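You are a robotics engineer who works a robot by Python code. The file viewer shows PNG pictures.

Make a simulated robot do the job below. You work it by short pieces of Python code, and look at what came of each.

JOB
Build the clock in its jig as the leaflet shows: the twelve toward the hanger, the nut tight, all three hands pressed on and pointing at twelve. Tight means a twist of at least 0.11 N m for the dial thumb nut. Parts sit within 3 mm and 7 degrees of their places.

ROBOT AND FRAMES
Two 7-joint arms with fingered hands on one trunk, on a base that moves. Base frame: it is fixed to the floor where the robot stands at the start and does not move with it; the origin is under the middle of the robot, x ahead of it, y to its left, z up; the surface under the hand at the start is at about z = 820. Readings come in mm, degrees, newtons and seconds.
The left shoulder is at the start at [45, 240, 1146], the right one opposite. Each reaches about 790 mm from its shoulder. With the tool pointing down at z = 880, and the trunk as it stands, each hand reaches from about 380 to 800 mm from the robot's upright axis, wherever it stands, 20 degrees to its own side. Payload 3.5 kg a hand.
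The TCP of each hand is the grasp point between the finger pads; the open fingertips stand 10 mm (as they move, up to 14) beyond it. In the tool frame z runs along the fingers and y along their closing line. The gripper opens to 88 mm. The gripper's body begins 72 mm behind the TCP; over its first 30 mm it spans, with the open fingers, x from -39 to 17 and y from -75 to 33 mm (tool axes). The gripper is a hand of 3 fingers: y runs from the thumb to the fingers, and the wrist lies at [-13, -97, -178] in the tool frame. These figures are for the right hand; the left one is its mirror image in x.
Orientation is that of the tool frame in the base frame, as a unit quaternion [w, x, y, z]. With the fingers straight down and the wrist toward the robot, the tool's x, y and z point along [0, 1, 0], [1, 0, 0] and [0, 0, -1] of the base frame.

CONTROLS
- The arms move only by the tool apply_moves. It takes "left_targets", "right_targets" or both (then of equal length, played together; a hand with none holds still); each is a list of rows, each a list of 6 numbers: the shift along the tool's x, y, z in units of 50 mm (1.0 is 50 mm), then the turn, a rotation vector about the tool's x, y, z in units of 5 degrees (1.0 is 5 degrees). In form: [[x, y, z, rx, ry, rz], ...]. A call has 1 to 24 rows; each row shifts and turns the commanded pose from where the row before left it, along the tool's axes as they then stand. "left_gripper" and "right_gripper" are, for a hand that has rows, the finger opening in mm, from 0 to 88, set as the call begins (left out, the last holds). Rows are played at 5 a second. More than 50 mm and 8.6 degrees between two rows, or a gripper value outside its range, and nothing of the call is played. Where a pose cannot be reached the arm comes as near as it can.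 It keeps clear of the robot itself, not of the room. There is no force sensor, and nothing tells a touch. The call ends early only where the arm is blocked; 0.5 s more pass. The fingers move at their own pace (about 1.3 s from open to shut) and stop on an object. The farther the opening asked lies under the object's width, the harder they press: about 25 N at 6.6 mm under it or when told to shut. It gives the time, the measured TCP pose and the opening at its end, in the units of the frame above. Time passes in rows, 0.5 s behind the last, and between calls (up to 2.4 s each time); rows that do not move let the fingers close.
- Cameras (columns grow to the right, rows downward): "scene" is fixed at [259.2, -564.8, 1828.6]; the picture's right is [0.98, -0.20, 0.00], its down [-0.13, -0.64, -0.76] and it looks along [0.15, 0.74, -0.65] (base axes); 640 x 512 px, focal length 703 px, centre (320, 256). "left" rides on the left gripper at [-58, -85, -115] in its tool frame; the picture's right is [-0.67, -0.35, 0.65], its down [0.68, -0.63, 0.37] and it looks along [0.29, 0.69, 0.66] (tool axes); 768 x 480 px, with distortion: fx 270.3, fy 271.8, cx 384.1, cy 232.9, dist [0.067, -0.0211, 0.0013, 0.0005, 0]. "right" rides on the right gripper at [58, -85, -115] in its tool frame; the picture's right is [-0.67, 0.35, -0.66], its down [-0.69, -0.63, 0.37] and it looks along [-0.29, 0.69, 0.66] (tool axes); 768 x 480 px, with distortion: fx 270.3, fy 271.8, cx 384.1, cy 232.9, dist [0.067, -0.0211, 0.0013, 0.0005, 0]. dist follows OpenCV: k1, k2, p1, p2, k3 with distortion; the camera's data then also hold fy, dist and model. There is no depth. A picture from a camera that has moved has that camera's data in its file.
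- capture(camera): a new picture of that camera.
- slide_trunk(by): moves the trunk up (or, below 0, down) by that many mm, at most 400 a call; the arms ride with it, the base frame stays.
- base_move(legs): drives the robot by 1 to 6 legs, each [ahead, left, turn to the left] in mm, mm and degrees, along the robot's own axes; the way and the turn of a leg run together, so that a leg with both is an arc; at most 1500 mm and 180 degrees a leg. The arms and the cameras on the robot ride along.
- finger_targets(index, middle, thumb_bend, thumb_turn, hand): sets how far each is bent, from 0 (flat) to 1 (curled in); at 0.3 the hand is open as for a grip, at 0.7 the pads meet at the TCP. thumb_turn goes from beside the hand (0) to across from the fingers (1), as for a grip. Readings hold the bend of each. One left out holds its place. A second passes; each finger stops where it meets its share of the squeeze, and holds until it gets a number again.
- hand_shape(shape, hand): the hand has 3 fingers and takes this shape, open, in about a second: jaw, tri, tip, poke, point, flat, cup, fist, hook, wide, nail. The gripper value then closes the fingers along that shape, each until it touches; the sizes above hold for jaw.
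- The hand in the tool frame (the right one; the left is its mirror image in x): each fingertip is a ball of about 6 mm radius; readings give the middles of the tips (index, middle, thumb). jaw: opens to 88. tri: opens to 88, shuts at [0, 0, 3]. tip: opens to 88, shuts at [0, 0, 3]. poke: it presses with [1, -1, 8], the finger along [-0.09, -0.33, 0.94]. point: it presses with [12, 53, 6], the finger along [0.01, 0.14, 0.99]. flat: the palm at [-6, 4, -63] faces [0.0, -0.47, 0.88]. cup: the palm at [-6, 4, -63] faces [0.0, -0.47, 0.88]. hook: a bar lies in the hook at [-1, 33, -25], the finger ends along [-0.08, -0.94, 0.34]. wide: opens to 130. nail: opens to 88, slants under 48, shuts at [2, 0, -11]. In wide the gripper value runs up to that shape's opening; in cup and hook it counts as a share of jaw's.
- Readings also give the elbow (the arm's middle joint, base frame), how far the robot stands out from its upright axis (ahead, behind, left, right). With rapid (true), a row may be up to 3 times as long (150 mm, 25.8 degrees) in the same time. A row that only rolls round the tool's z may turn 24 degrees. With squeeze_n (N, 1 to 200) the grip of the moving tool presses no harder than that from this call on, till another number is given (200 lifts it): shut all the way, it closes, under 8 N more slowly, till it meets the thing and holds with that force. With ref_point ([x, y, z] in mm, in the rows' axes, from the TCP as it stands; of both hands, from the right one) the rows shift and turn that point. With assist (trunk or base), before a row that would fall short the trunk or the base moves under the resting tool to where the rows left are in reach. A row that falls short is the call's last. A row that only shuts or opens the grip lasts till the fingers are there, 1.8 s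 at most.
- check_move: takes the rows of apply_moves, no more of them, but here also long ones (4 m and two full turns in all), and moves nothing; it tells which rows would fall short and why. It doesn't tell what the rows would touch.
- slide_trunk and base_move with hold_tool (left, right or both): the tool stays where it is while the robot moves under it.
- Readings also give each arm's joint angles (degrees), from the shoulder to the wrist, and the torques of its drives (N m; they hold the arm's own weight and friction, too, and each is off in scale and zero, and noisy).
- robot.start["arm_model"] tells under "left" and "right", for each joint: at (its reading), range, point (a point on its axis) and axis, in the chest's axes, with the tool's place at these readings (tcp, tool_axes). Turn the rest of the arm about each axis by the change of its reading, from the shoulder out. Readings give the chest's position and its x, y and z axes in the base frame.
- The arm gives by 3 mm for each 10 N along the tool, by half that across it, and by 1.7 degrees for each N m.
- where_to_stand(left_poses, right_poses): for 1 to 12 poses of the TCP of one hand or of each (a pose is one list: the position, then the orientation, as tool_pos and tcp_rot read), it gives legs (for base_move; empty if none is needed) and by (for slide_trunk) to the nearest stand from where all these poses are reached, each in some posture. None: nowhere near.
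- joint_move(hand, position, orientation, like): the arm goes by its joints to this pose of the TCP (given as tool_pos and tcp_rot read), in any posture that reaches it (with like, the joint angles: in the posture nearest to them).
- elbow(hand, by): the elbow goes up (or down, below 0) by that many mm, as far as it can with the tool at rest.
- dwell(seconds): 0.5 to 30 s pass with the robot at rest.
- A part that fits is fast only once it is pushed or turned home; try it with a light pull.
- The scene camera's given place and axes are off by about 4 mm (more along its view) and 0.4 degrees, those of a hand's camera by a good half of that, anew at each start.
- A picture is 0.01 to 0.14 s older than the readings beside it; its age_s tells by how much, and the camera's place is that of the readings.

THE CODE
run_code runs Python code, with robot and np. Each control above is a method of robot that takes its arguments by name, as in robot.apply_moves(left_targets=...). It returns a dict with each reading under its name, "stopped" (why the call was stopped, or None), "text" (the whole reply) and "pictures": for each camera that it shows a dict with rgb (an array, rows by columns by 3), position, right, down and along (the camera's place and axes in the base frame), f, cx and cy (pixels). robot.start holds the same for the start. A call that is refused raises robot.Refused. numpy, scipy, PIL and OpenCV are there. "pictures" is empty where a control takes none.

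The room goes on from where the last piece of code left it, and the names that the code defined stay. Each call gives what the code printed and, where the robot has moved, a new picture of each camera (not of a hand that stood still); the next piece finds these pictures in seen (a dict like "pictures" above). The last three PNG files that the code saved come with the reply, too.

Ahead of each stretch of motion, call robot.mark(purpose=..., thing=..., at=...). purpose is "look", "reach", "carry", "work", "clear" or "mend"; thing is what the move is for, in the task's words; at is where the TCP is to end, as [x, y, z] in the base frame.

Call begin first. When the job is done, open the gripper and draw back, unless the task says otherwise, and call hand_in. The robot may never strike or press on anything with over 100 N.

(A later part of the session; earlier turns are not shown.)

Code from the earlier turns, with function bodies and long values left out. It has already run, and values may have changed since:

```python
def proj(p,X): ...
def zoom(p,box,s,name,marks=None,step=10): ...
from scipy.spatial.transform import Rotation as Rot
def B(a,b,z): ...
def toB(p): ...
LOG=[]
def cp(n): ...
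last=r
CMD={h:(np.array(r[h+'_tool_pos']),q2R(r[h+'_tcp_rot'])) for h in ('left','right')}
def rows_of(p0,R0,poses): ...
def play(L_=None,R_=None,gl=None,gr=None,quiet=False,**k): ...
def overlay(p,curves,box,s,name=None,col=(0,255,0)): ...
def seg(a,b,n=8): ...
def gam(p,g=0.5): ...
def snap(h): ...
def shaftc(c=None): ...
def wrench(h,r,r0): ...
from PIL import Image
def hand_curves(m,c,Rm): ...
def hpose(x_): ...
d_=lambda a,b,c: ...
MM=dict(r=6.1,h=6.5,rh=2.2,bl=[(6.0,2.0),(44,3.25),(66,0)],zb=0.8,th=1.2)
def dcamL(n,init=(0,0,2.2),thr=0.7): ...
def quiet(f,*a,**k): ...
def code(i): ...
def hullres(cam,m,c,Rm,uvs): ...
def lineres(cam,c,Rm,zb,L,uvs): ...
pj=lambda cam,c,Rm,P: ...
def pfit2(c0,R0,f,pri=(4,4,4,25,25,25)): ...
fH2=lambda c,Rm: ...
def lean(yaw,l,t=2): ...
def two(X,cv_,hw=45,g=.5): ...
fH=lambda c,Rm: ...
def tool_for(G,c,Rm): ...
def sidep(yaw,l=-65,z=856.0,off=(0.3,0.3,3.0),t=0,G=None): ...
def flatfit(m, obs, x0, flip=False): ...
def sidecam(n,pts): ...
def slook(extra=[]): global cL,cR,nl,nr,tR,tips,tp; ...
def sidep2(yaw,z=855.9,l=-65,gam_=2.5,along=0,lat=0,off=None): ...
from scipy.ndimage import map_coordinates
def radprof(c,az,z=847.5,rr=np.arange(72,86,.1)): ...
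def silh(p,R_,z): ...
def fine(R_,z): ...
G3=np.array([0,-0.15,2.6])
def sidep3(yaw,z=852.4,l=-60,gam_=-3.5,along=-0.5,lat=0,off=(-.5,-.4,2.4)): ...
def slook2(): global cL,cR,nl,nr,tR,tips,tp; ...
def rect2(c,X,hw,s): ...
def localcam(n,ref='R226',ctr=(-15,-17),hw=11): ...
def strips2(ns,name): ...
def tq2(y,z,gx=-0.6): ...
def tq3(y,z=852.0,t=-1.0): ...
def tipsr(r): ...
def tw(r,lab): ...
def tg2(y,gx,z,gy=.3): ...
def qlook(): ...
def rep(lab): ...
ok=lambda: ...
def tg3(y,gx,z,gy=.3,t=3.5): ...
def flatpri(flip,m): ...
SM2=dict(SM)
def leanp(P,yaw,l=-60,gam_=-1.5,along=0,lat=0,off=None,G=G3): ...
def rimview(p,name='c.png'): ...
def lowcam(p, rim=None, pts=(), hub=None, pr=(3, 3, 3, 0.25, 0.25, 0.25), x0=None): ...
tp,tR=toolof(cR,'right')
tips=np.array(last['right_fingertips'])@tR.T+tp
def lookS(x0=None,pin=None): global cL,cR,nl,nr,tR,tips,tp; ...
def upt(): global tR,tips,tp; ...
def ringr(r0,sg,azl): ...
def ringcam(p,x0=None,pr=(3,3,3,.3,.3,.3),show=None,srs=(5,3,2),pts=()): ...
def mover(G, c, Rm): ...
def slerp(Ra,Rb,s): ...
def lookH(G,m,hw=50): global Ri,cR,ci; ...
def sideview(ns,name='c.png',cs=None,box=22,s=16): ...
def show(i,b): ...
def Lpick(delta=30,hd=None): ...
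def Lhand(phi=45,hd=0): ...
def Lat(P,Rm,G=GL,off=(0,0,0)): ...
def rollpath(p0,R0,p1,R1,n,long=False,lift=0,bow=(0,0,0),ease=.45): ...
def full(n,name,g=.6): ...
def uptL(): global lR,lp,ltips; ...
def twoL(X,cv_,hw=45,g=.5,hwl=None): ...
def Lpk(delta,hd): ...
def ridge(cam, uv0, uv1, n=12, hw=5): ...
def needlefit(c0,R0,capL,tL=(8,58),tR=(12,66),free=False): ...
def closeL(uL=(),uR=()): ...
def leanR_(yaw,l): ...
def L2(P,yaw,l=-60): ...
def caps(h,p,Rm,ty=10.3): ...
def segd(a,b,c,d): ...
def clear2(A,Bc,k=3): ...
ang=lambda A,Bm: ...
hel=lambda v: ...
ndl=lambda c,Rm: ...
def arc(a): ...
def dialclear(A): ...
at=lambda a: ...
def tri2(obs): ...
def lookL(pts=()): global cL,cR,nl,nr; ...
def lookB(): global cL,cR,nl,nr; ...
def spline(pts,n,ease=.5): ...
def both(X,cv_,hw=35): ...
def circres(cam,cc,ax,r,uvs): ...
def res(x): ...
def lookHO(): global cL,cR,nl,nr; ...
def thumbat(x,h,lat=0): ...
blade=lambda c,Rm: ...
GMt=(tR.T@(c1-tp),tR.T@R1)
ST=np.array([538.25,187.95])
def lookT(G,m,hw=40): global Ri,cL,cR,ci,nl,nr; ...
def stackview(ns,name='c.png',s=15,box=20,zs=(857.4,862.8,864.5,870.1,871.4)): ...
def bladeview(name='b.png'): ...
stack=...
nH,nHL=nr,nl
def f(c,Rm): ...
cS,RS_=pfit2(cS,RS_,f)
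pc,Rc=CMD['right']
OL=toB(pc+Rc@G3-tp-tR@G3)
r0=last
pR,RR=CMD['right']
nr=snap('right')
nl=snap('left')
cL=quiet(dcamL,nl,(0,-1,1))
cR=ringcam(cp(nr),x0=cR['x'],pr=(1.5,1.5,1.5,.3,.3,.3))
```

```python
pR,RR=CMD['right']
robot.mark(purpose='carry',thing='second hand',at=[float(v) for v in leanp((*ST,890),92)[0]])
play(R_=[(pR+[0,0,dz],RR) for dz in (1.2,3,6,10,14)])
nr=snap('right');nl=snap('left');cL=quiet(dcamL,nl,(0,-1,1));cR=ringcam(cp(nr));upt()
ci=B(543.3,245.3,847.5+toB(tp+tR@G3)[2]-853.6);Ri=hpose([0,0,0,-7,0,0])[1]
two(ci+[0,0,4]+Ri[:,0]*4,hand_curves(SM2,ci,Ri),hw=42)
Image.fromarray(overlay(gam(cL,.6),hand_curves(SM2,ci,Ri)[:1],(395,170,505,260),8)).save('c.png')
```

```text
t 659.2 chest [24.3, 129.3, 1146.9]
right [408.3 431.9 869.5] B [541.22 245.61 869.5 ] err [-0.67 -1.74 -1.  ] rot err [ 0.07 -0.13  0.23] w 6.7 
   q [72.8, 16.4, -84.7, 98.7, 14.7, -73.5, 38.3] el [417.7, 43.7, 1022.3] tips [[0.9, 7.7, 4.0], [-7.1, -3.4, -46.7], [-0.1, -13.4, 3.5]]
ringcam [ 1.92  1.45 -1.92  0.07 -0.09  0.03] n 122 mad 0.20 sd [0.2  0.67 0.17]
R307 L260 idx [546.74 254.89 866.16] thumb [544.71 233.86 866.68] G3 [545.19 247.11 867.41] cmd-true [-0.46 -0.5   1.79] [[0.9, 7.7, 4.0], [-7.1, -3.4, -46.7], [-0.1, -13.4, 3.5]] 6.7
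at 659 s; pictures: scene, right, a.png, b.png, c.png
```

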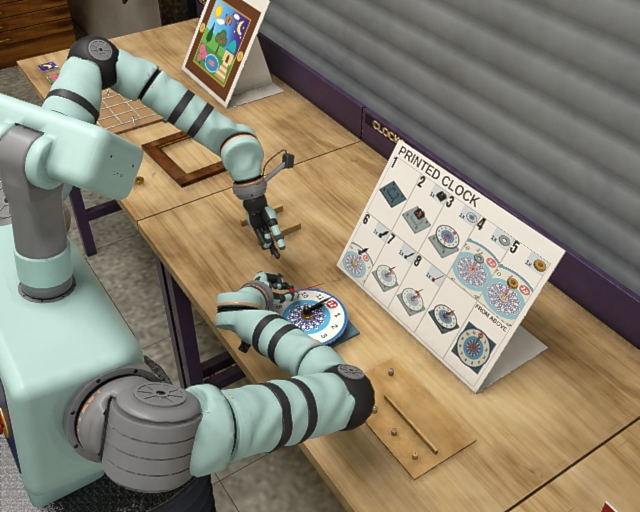

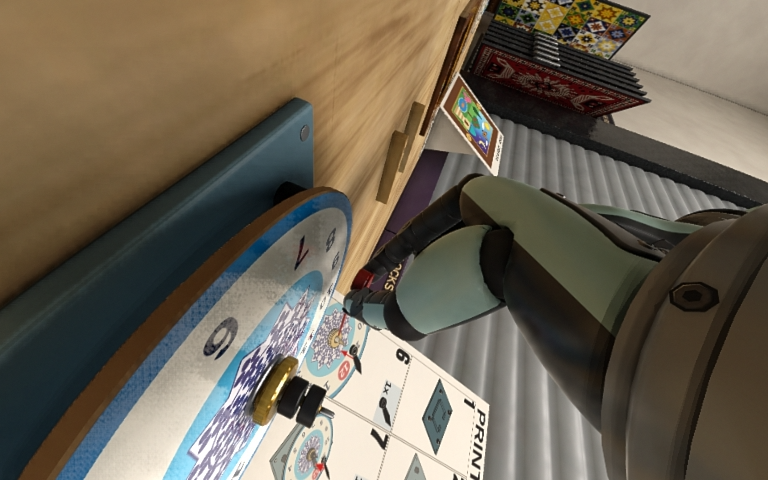

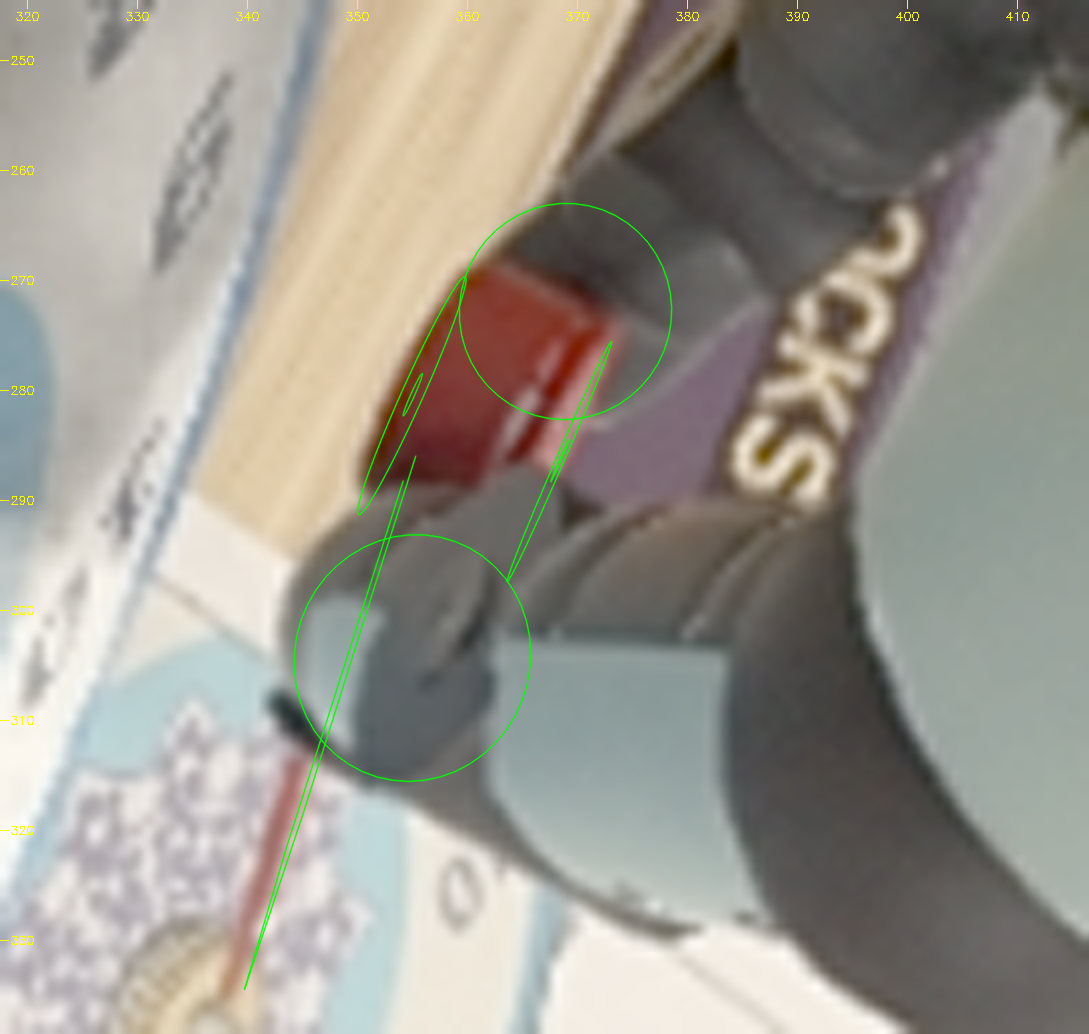

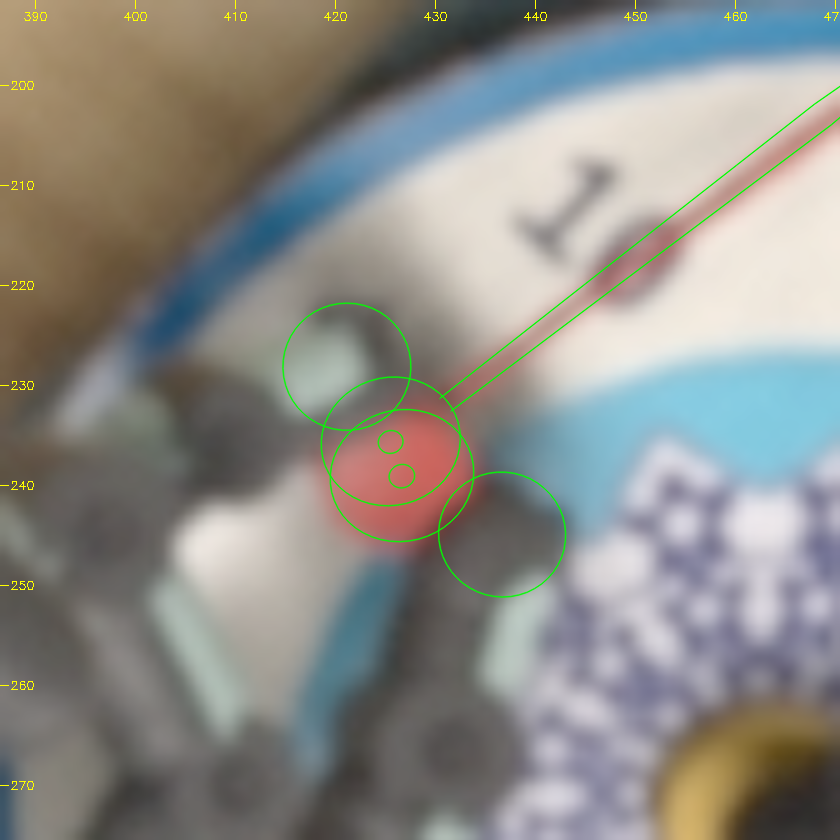

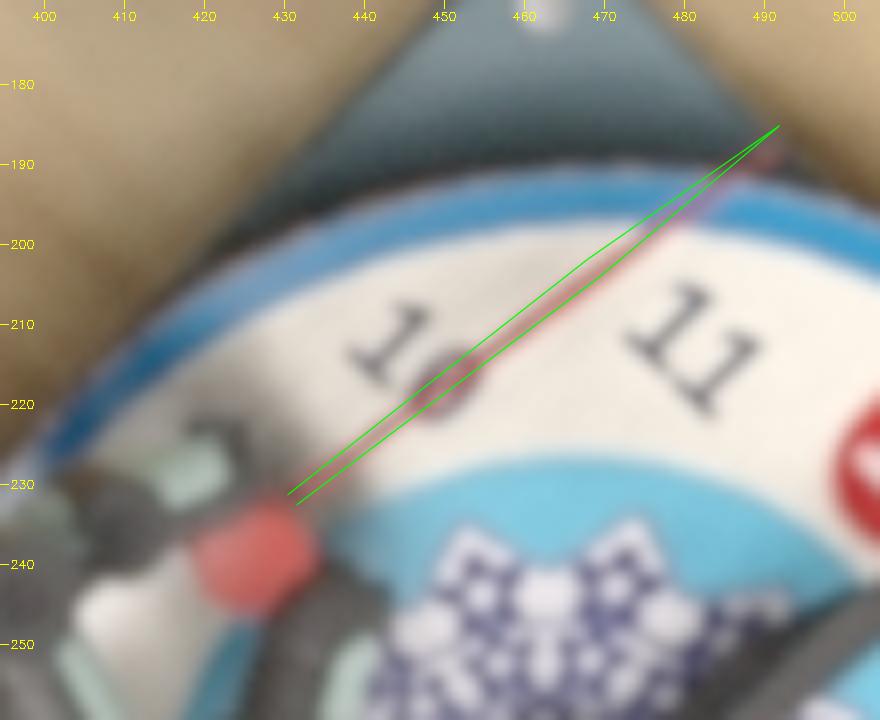

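```python
Image.fromarray(zoom(gam(cR,.45),(332,260,382,342),12,None)).save('a.png')
Image.fromarray(zoom(gam(cL,.8),(410,222,445,255),26,None)).save('b.png')
print(SM2)
Image.fromarray(zoom(gam(cR,.45),(290,370,350,440),13,None)).save('c.png')
print(proj(cR,B(*ST,878)))
```

```text
{'r': 6.2, 'h': 7.9, 'rh': 1.1, 'bl': [(6.0, 0.8), (46, 1.2), (68.5, 0)], 'zb': np.float64(0.9418392580990921), 'th': 0.8}
[[334.35 416.86]]
at 659 s; pictures: a.png, b.png, c.png
```

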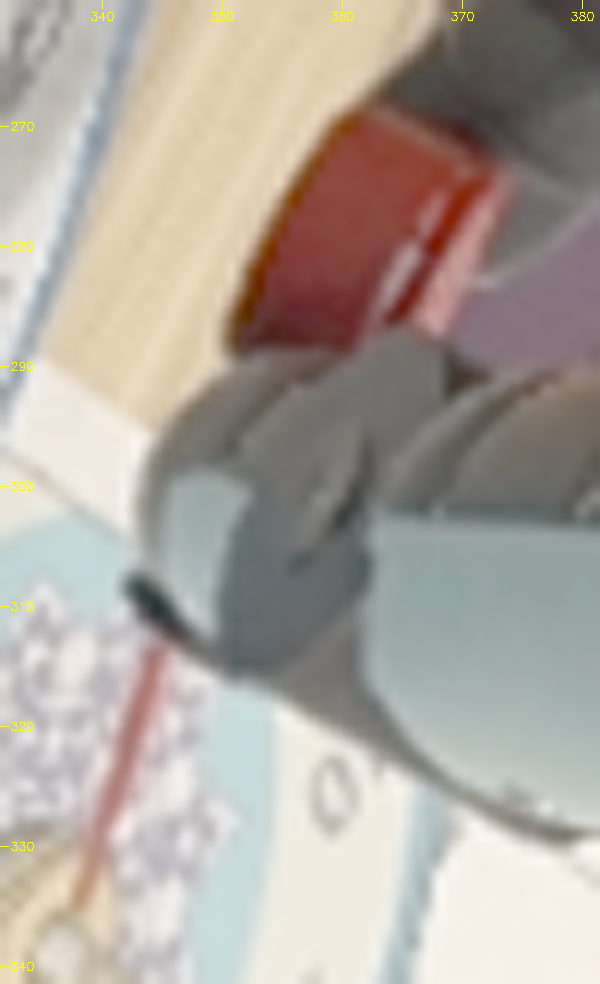

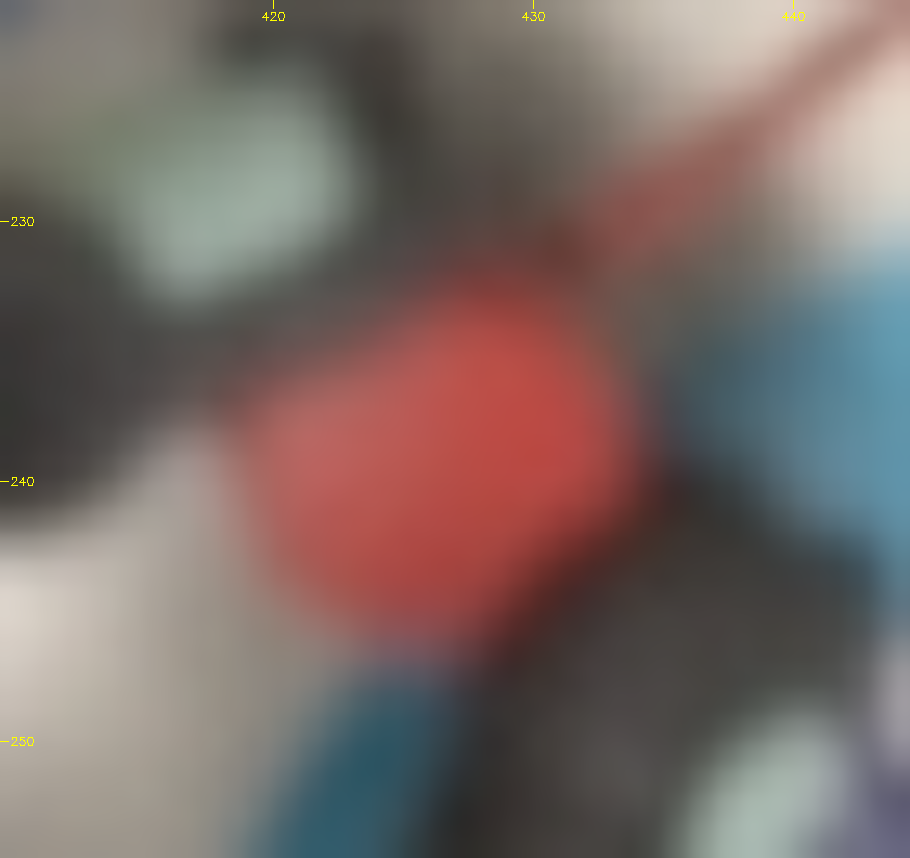

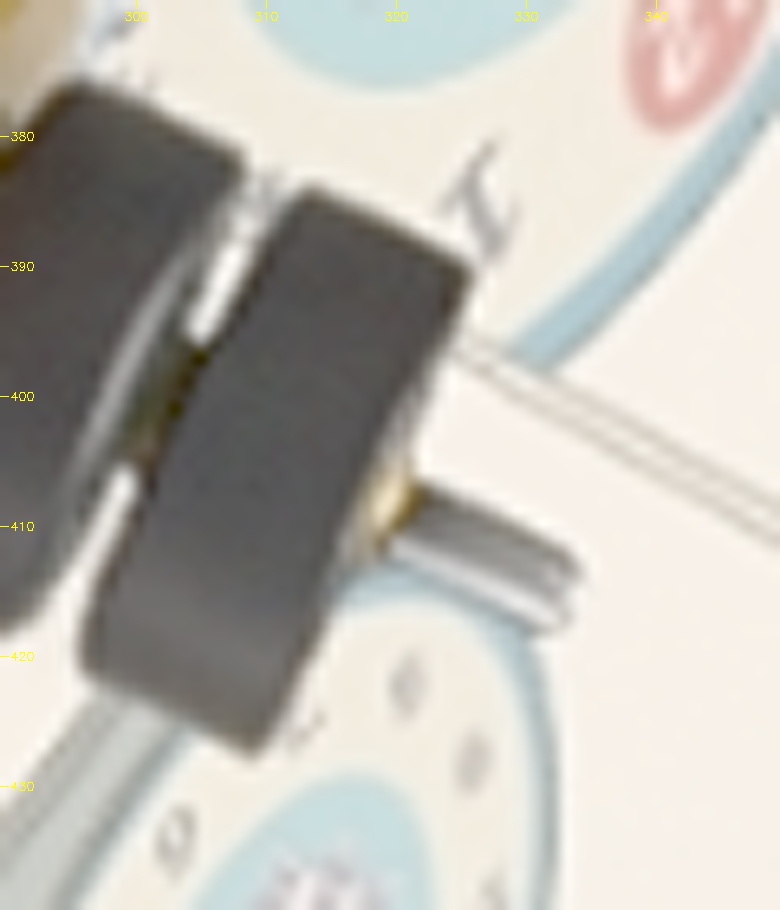

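```python
cR=ringcam(cp(nr),pts=[(B(*ST,878),np.array([333.2,415.9]))]);upt()
rl=ridge(cL,(458,211),(474,200),5,4);rl=np.vstack([ridge(cL,(436,228),(441,224.5),2,3),rl]);print(rl.round(1))
def f(c,Rm):
    return np.r_[hullres(cR,SM2,c,Rm,[(361,268.2),(356.7,273.2),(353,279.6),(350.3,287.5),(367,270.3),(373.7,274.5),(371.2,281),(368.7,287)])/.4,
      circres(cR,c+Rm[:,2]*7.9,Rm[:,2],5.8,[(368.9,281),(366.4,286)])/.5,
      lineres(cR,c,Rm,.94,62,np.array([(344.5,314),(342,322),(339.3,331)]))/.4,(pj(cR,c,Rm,[68,0,.94])-[337.8,335.3])/1.,
      hullres(cL,SM2,c,Rm,[(418.3,238),(420.3,243.5),(424.5,246.5),(434,238.5),(431.8,233.7)])/.5,
      lineres(cL,c,Rm,.94,62,rl)/.4,(pj(cL,c,Rm,[68,0,.94])-[492.5,187])/1.]
c1,R1=pfit2(ci,Ri,f)
print('tips in hub frame',((tips-c1)@R1).round(1))
GS=(tR.T@(c1-tp),tR.T@R1)
two(c1+R1[:,0]*12,hand_curves(SM2,c1,R1),hw=45)
```

```text
ringcam [ 1.67  1.3  -1.74  0.02 -0.07  0.02] n 123 mad 0.26 sd [0.17 0.67 0.15]
R307 L260 idx [546.49 254.7  866.2 ] thumb [544.46 233.68 866.73] G3 [544.95 246.93 867.46] cmd-true [-0.22 -0.31  1.74] [[0.9, 7.7, 4.0], [-7.1, -3.4, -46.7], [-0.1, -13.4, 3.5]] 6.7
[[436.2 228.3]
 [441.  224.5]
 [458.5 211.7]
 [462.4 208.8]
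 [466.3 206. ]
 [470.3 203.1]
 [474.2 200.3]]
foot [542.58 246.33 861.1 ] heading -9.5 blade rise -0.7 axis [-0.01 -0.11  0.99] 
  sd [0.3 0.4 0.1 1.8 0.5 0.4] res [ 0.5 -0.1 -0.1 -0.4  1.3  1.2 -0.6  0.8  1.   0.5  1.1  0.4 -0.6 -0.3  0.3 -1.2 -0.2  2.   2.4  1.3  1.7  0.9  0.2 -0.  -0.  -0.  -0.2 -1.   1.1]
tips in hub frame [[  2.4   9.4   4.2]
 [-37.   -1.8  37. ]
 [  3.9 -11.5   6.9]]
at 659 s; pictures: a.png, b.png
```

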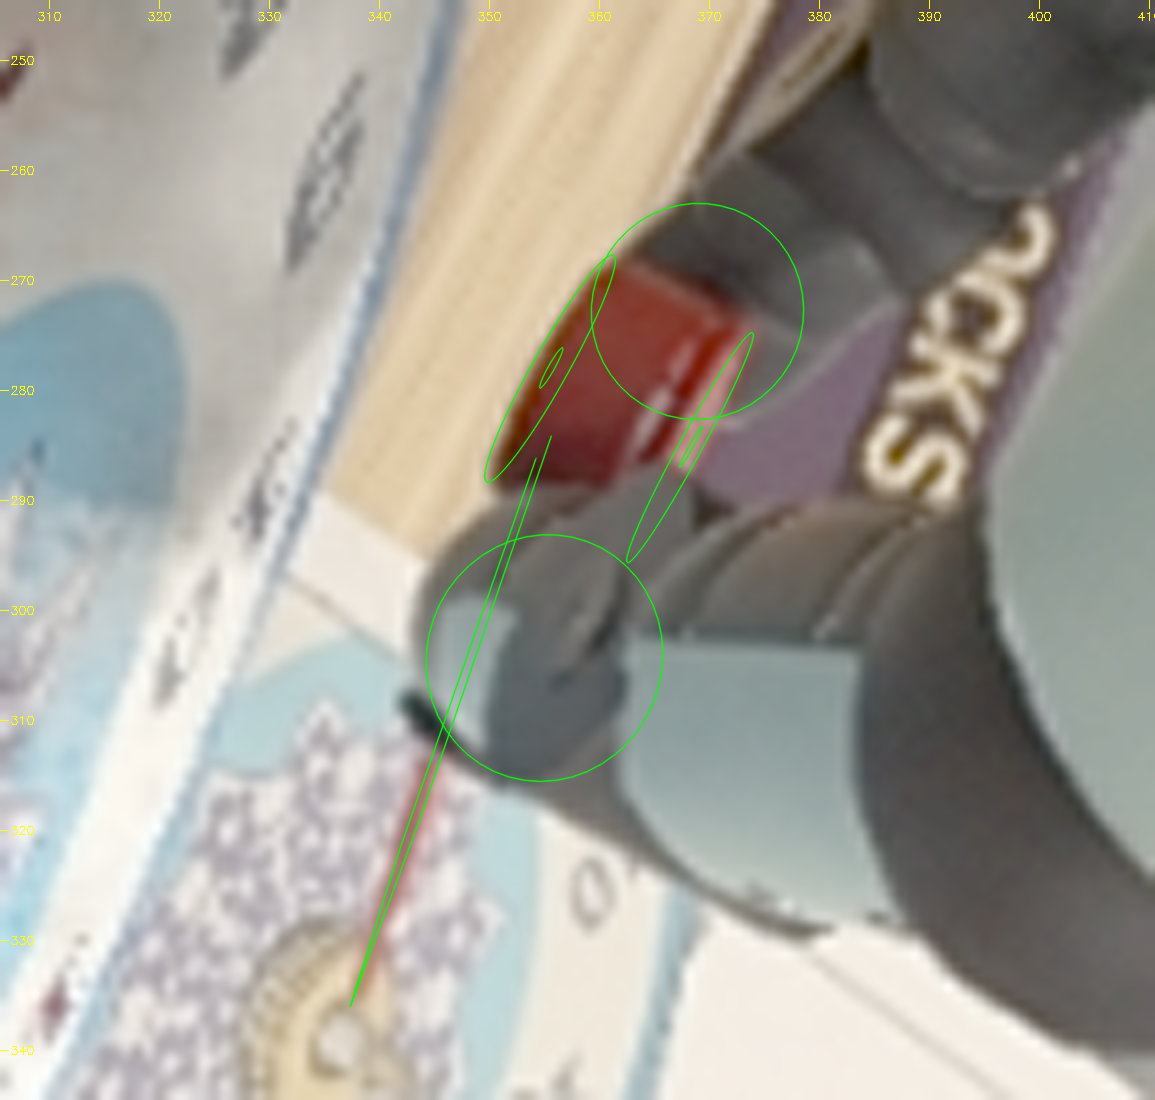

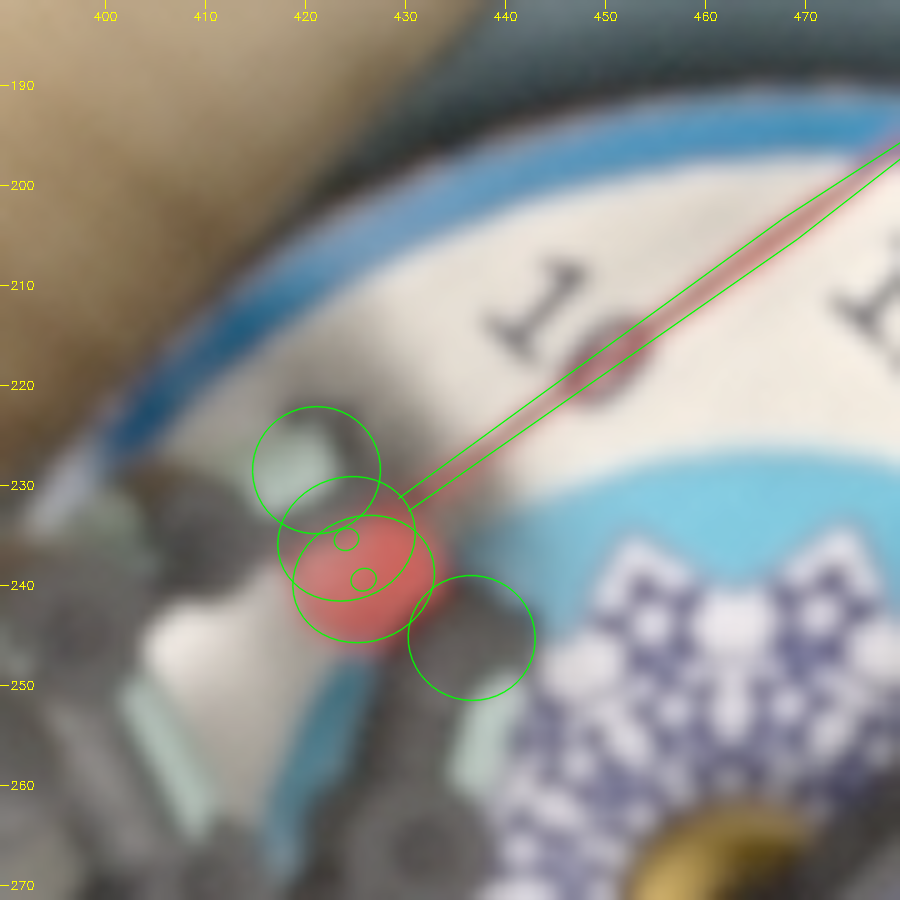

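```python
Rg=hpose([0,0,0,.5,0,0])[1];mv=mover(GS,c1,R1);P0=toB(c1)
P_,e=spline([P0,P0+[-.3,-5,13],np.r_[ST[0]+1.5,218,884.5],np.r_[ST+[0,6],884.5],np.r_[ST+[0,.3],882.5]],12)
ps=[mv(P,slerp(R1,Rg,min(1,x*1.15))) for P,x in zip(P_,e)]
for P,x,(p_,R_) in zip(P_,e,ps):
    Rm=slerp(R1,Rg,min(1,x*1.15));c=B(*P)
    print(P.round(1),clear2([('cap',c+Rm[:,2]*4,c+Rm[:,2]*5,6.2)]+ndl(c,Rm)+caps('right',p_-d_(-.2,-.3,1.7),R_,10.5),stack,2),clear2(caps('left',*CMD['left'],21),caps('right',p_,R_,10.5),1))
t=robot.check_move(right_targets=rows_of(*CMD['right'],ps+[mv((*ST,866),Rg)]))['text'];print(t[:60])
if t.startswith('every'):
    robot.mark(purpose='carry',thing='second hand',at=[float(v) for v in ps[-1][0]])
    play(R_=ps)
    lookT(GS,SM2,35)
```

```text
[542.6 245.4 864.7] t1-hub 26.8 t2-hub 28.0 it-m1 29.2
[542.5 243.9 869.4] t1-hub 28.0 t2-hub 28.4 it-m1 26.5
[542.3 241.2 874.3] t2-hub 28.4 t1-pin 28.6 it-m1 24.5
[541.8 236.7 878.4] t2-pin 27.0 t2-hub 27.1 it-m1 24.9
[541.1 230.4 881.5] t2-pin 23.3 t2-hub 24.4 it-m1 28.1
[540.3 223.  883.5] t2-pin 18.9 tt-pin 20.8 it-m1 33.5
[539.5 215.4 884.9] t2-pin 15.4 tt-pin 16.3 it-m1 39.9
[538.9 208.2 885.7] tt-pin 12.5 t2-pin 13.5 it-m1 46.4
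[538.5 201.8 885.8] tt-pin 9.7 cap-pin 11.6 it-m1 52.6
[538.3 196.2 885.1] cap-pin 7.3 tt-pin 8.1 it-m1 58.2
[538.2 191.6 883.8] cap-pin 4.0 tt-pin 7.6 it-m1 62.7
[538.2 188.2 882.5] cap-pin 2.0 needle-pin 7.0 it-m1 66.2
every row is in reach
right fingertips at the last pose, as 
t 661.9 chest [23.5, 128.5, 1149.8]
right [425.2 377.7 892.2] B [536.39 189.04 892.2 ] err [-1.16 -1.19  0.44] rot err [ 0.08 -0.09 -0.19] w 8.0 
   q [78.1, 31.2, -88.1, 112.2, 19.2, -64.2, 29.4] el [452.1, -21.7, 1073.8] tips [[0.9, 7.7, 4.0], [-7.1, -3.4, -46.7], [0.9, -12.6, 2.7]]
ringcam [ 0.01  1.02 -0.05  0.03  0.05  0.02] n 271 mad 0.37 sd [0.44 0.61 0.11]
R308 L261 idx [540.42 198.26 886.76] thumb [540.66 178.05 889.  ] G3 [540.17 190.52 888.85] cmd-true [ 0.01 -0.91  1.63] [[0.9, 7.7, 4.0], [-7.1, -3.4, -46.7], [0.9, -12.6, 2.7]] 8.0
foot [538.01 188.86 882.61] heading 0.1 blade rise -0.0 axis [0. 0. 1.]
at 662 s; pictures: scene, right, a.png, b.png, c.png
```

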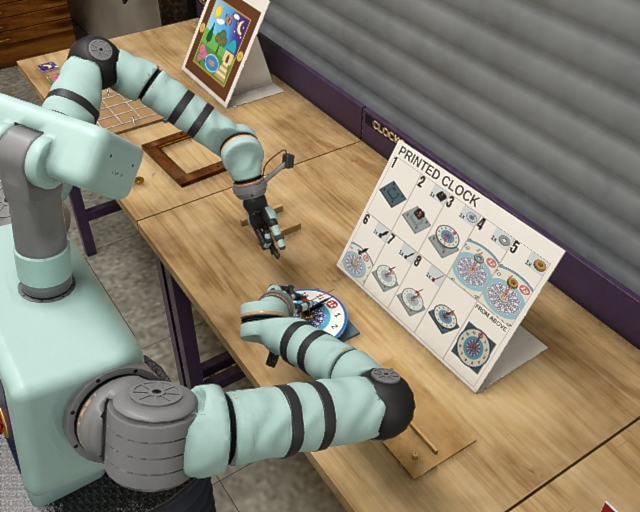

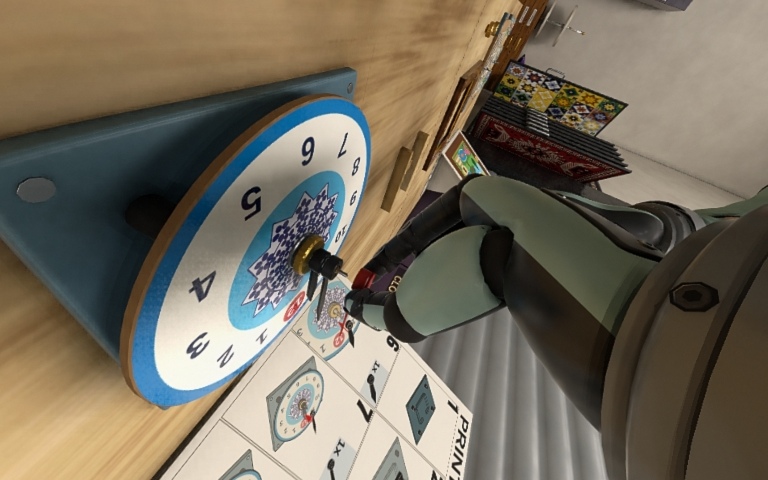

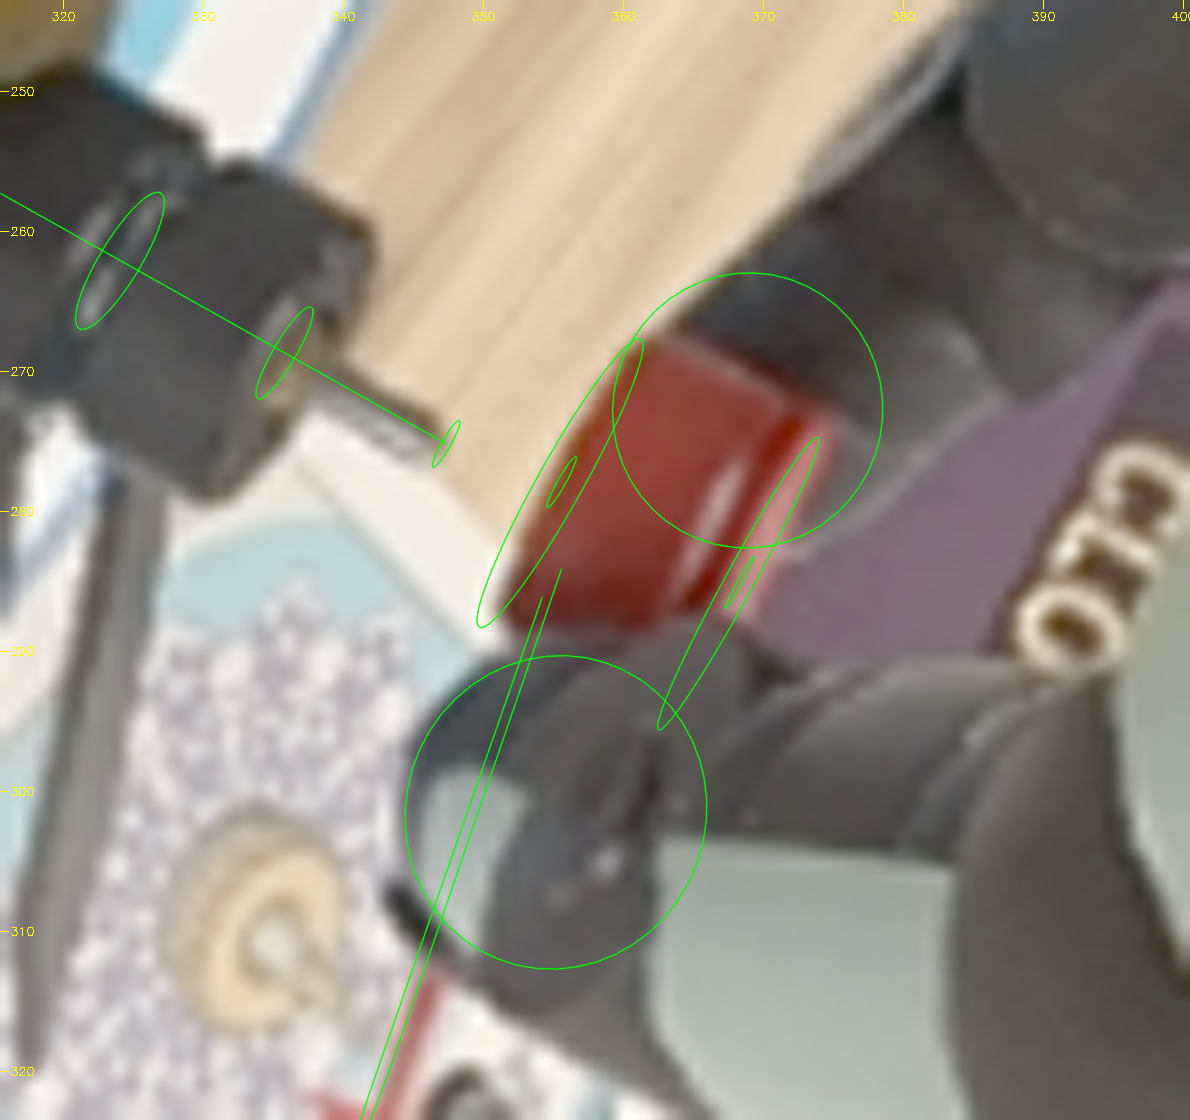

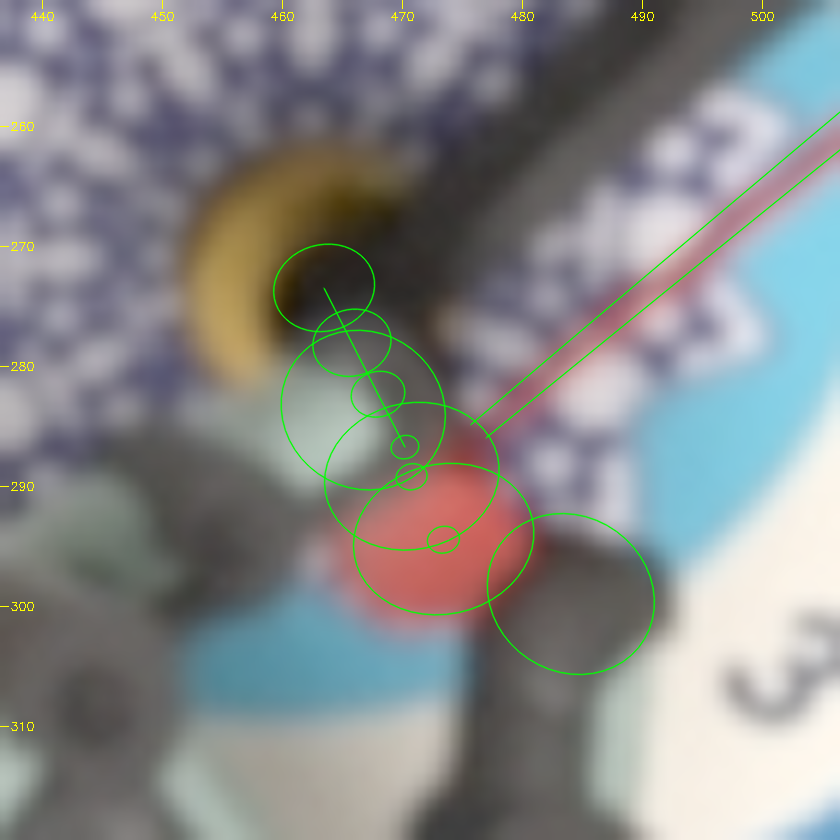

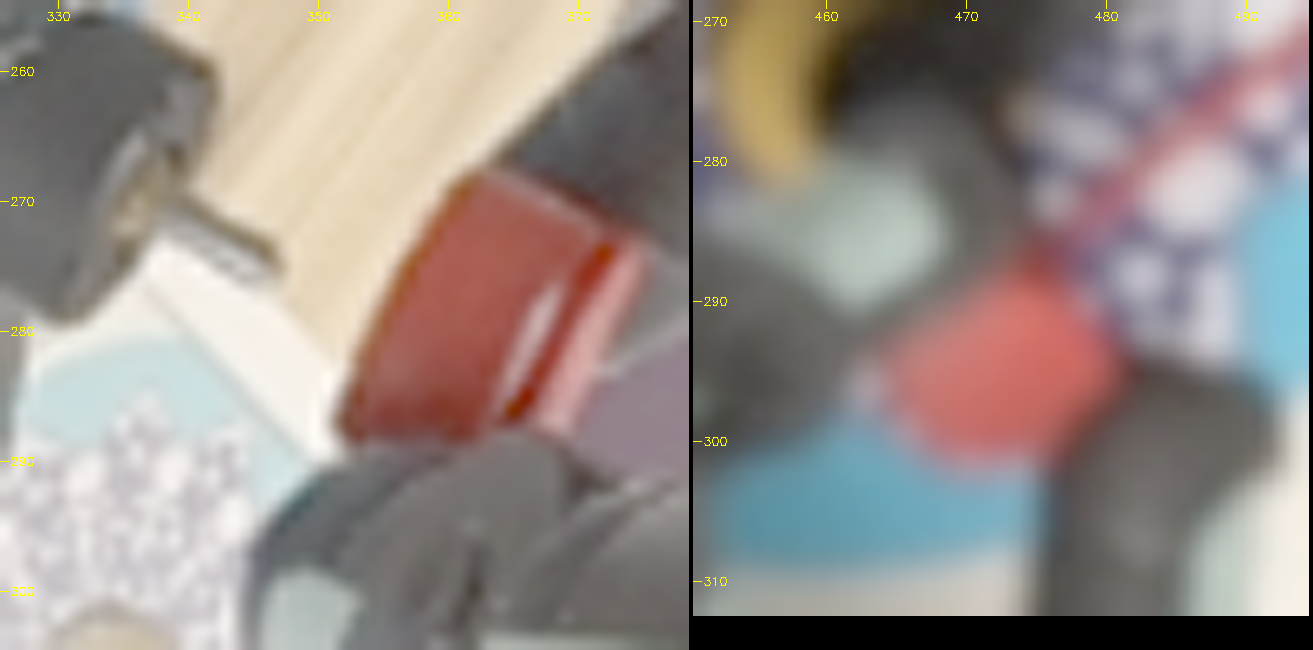

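```python
Image.fromarray(zoom(gam(cR,.45),(325,300,365,345),18,None)).save('a.png')
Image.fromarray(overlay(gam(cL,.7),hand_curves(SM2,ci,Ri)[:1]+[seg(B(*ST,865.4),B(*ST,865.4)+Rg[:,0]*66)],(480,215,560,290),11)).save('b.png')
Image.fromarray(zoom(gam(cR,.45),(330,258,380,295),22,None)).save('c.png')
```

```text
at 662 s; pictures: a.png, b.png, c.png
```

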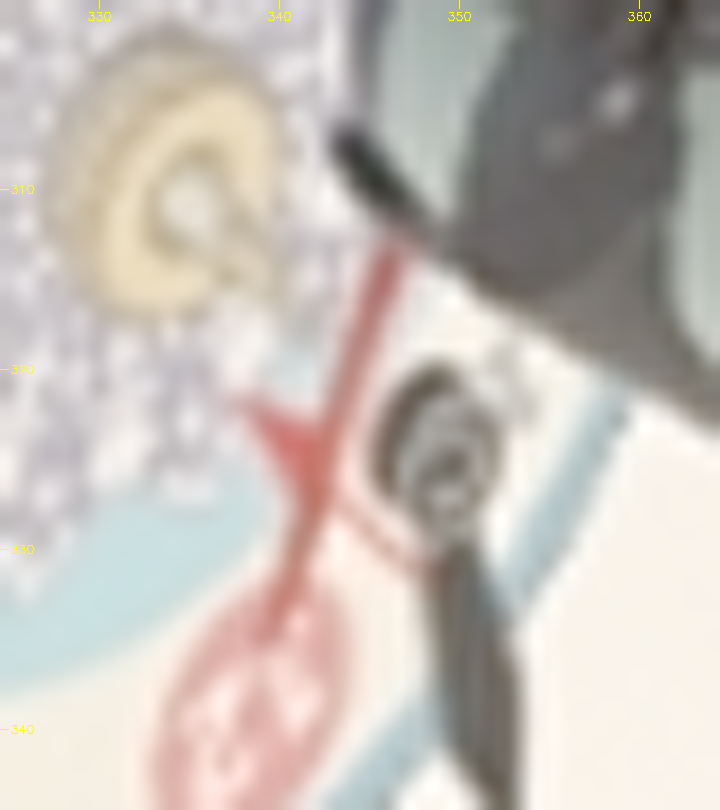

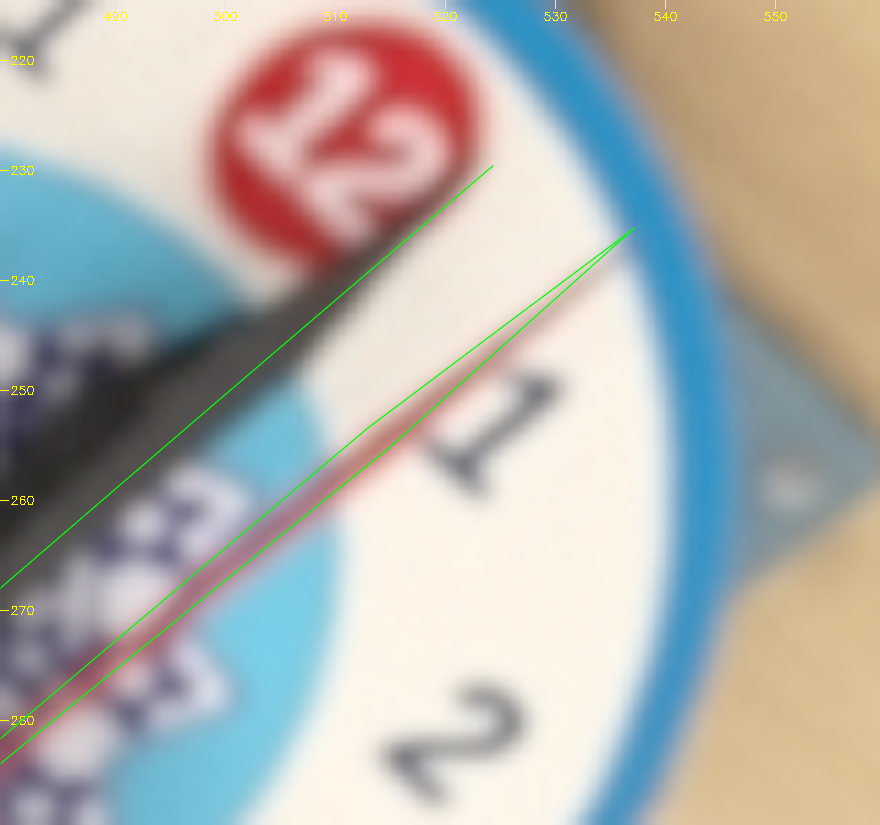

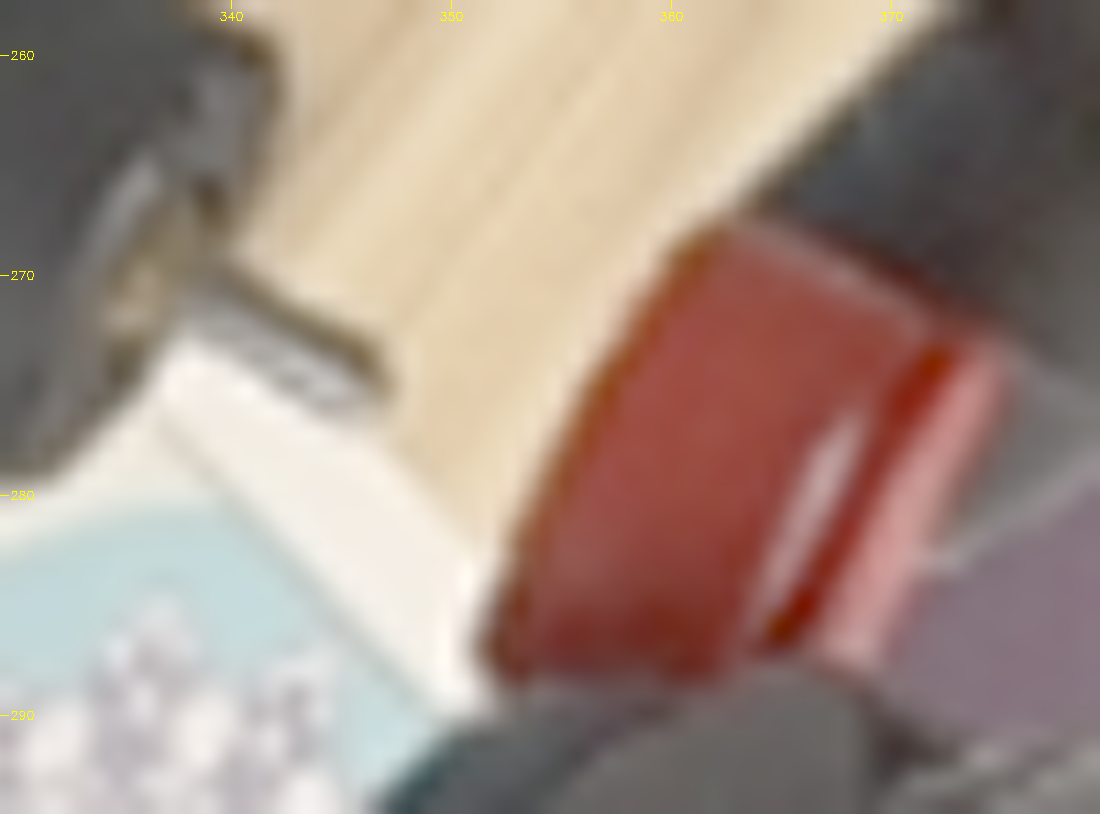

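```python
cR=ringcam(cp(nr),pts=[(B(*ST,877.7),np.array([346.,275.1])),(B(*ST,871.4),np.array([336.1,269.3]))]);upt()
def rededge(cam,c0,angs,r0=3,r1=11):
    im=cam['rgb'].astype(float);V=im[...,0]-im[...,1]*.5-im[...,2]*.5;o=[]
    for a in np.radians(angs):
        u=np.array([np.cos(a),np.sin(a)]);ss=np.arange(r0,r1,.05);v=map_coordinates(V,np.array(c0)[::-1,None]+u[::-1,None]*ss,order=3)
        g=-(v[20:]-v[:-20]);i=g.argmax();w=np.clip(g-g[i]*.6,0,None)*(abs(np.arange(len(g))-i)<35);o.append(np.array(c0)+u*(w@ss[10:-10]/w.sum()))
    return np.array(o)
cH=quiet(dcamL,nHL,(0,-1,1))
eH=rededge(cH,(424,230.6),range(0,360,30));print('ref',hullres(cH,SM2,cS,RS_,eH).round(2))
eN=rededge(cL,(472.5,295),range(0,360,15));print(np.c_[np.arange(0,360,15),eN,hullres(cL,SM2,ci,Ri,eN)].round(2))
Image.fromarray(zoom(gam(cL,.8),(455,278,490,311),26,None,marks=eN)).save('a.png')
rl=np.vstack([ridge(cL,(478.5,284),(482,281),2,3),ridge(cL,(502,264),(515,254.3),4,3.5),ridge(cL,(529,243),(532,240.7),2,3)]);print(rl.round(1),lineres(cL,ci,Ri,.94,62,rl).round(2))
rr=ridge(cR,(346,315),(344,320.5),3,3);print(rr)
```

```text
ringcam [-0.    1.02 -0.05  0.04  0.05  0.02] n 271 mad 0.37 sd [0.44 0.61 0.11]
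R308 L261 idx [540.4  198.26 886.77] thumb [540.65 178.05 889.02] G3 [540.16 190.52 888.86] cmd-true [ 0.03 -0.91  1.62] [[0.9, 7.7, 4.0], [-7.1, -3.4, -46.7], [0.9, -12.6, 2.7]] 8.0
ref [-0.07  0.02 -0.06 -0.36 -0.49 -0.5  -0.6  -1.27 -1.81 -1.61 -0.63  0.11]
[[  0.   480.43 295.    -0.17]
 [ 15.   479.46 296.86  -0.22]
 [ 30.   478.12 298.25  -0.25]
 [ 45.   477.06 299.56   0.27]
 [ 60.   475.77 300.67   0.78]
 [ 75.   474.2  301.34   1.07]
 [ 90.   472.5  301.83   1.45]
 [105.   470.63 301.99   1.8 ]
 [120.   468.7  301.58   1.99]
 [135.   466.94 300.56   1.97]
 [150.   465.35 299.13   2.03]
 [165.   464.64 297.11   1.63]
 [180.   464.65 295.     0.74]
 [195.   465.7  293.18  -0.96]
 [210.   467.83 292.31  -3.27]
 [225.   468.91 291.41  -4.62]
 [240.   469.94 290.56  -5.91]
 [255.   471.1  289.76  -6.37]
 [270.   472.5  288.93  -5.44]
 [285.   474.27 288.4   -3.84]
 [300.   476.11 288.75  -2.41]
 [315.   477.77 289.73  -1.43]
 [330.   479.02 291.24  -1.08]
 [345.   480.07 292.97  -0.69]]
[[478.7 284.2]
 [481.9 280.9]
 [502.3 264.4]
 [506.6 261.1]
 [510.8 257.7]
 [515.  254.4]
 [529.1 243.1]
 [532.  240.7]] [0.49 0.04 0.4  0.54 0.58 0.74 0.95 0.92]
[[345.85 314.95]
 [344.89 317.71]
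 [343.9  320.46]]
at 662 s; pictures: a.png
```

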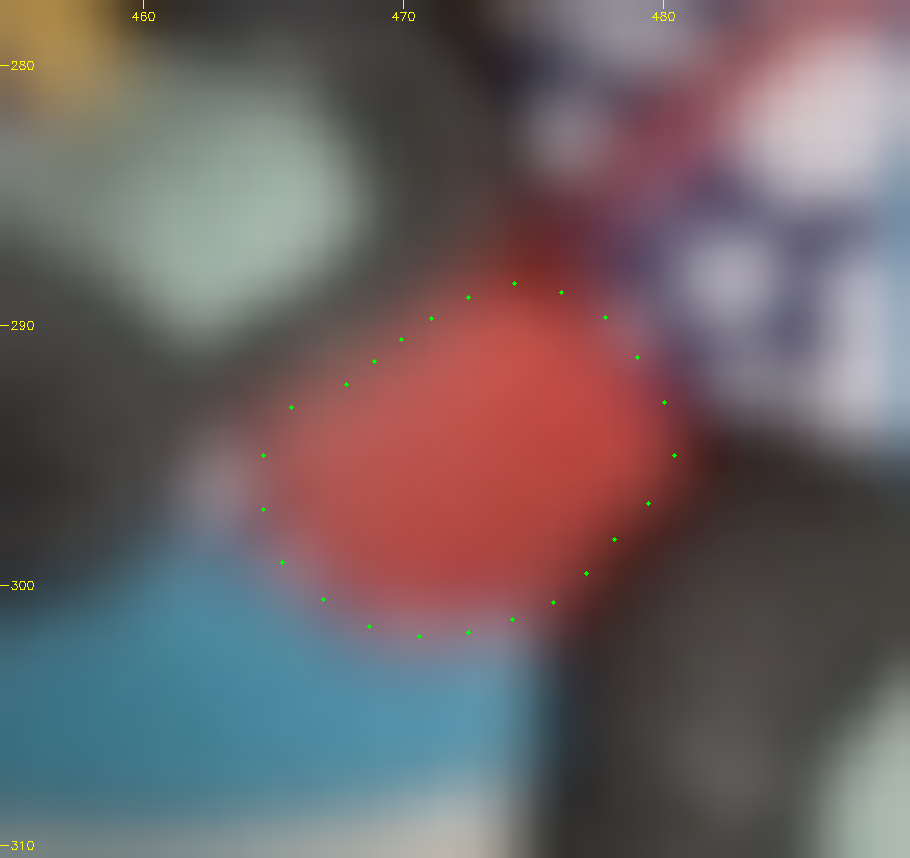

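```python
eL=eN[[6,7,8,9,10,11,22,23,0]]
def f(c,Rm):
    return np.r_[hullres(cR,SM2,c,Rm,[(360.9,268.3),(356.5,274.7),(353.3,281.3),(351.2,286.5),(364,267.3),(369,269.5),(375,274.3),(373,279.3),(370.2,286)])/np.array([.4,.4,.4,.4,.4,.4,.7,.5,.5]),
      circres(cR,c+Rm[:,2]*7.9,Rm[:,2],5.6,[(370.5,278.3),(367,285.8)])/.6,
      lineres(cR,c,Rm,.94,62,np.vstack([rr,[(340.8,331)]]))/.4,(pj(cR,c,Rm,[68,0,.94])-[339.2,335.3])/1.,
      (hullres(cL,SM2,c,Rm,eL)+.25)/.4,
      lineres(cL,c,Rm,.94,62,rl)/.4,(pj(cL,c,Rm,[68,0,.94])-[536.2,237.3])/1.]
c1,R1=pfit2(ci,Ri,f)
print('tips in hub frame',((tips-c1)@R1).round(1))
GS=(tR.T@(c1-tp),tR.T@R1)
two(c1+R1[:,0]*3,hand_curves(SM2,c1,R1)+shaftc(ST),hw=35)
```

```text
foot [536.43 188.77 883.16] heading 0.2 blade rise 0.4 axis [-0.01 -0.02  1.  ] 
  sd [0.2 0.2 0.1 1.9 0.8 0.3] res [-0.1 -0.5 -1.2  0.5 -0.1  1.3  0.1 -0.7  0.5  2.   0.8  0.2  0.3  0.4 -0.7 -0.2  0.1  0.2  0.6  0.7  0.5  1.   0.4  2.4  2.8  2.5 -0.1 -1.3 -0.6 -0.3 -0.3
  0.1  0.4  0.3 -0.7  0.3]
tips in hub frame [[  4.    9.5   3.4]
 [-35.2  -1.1  36.7]
 [  4.2 -10.6   6. ]]
at 662 s; pictures: a.png, b.png
```

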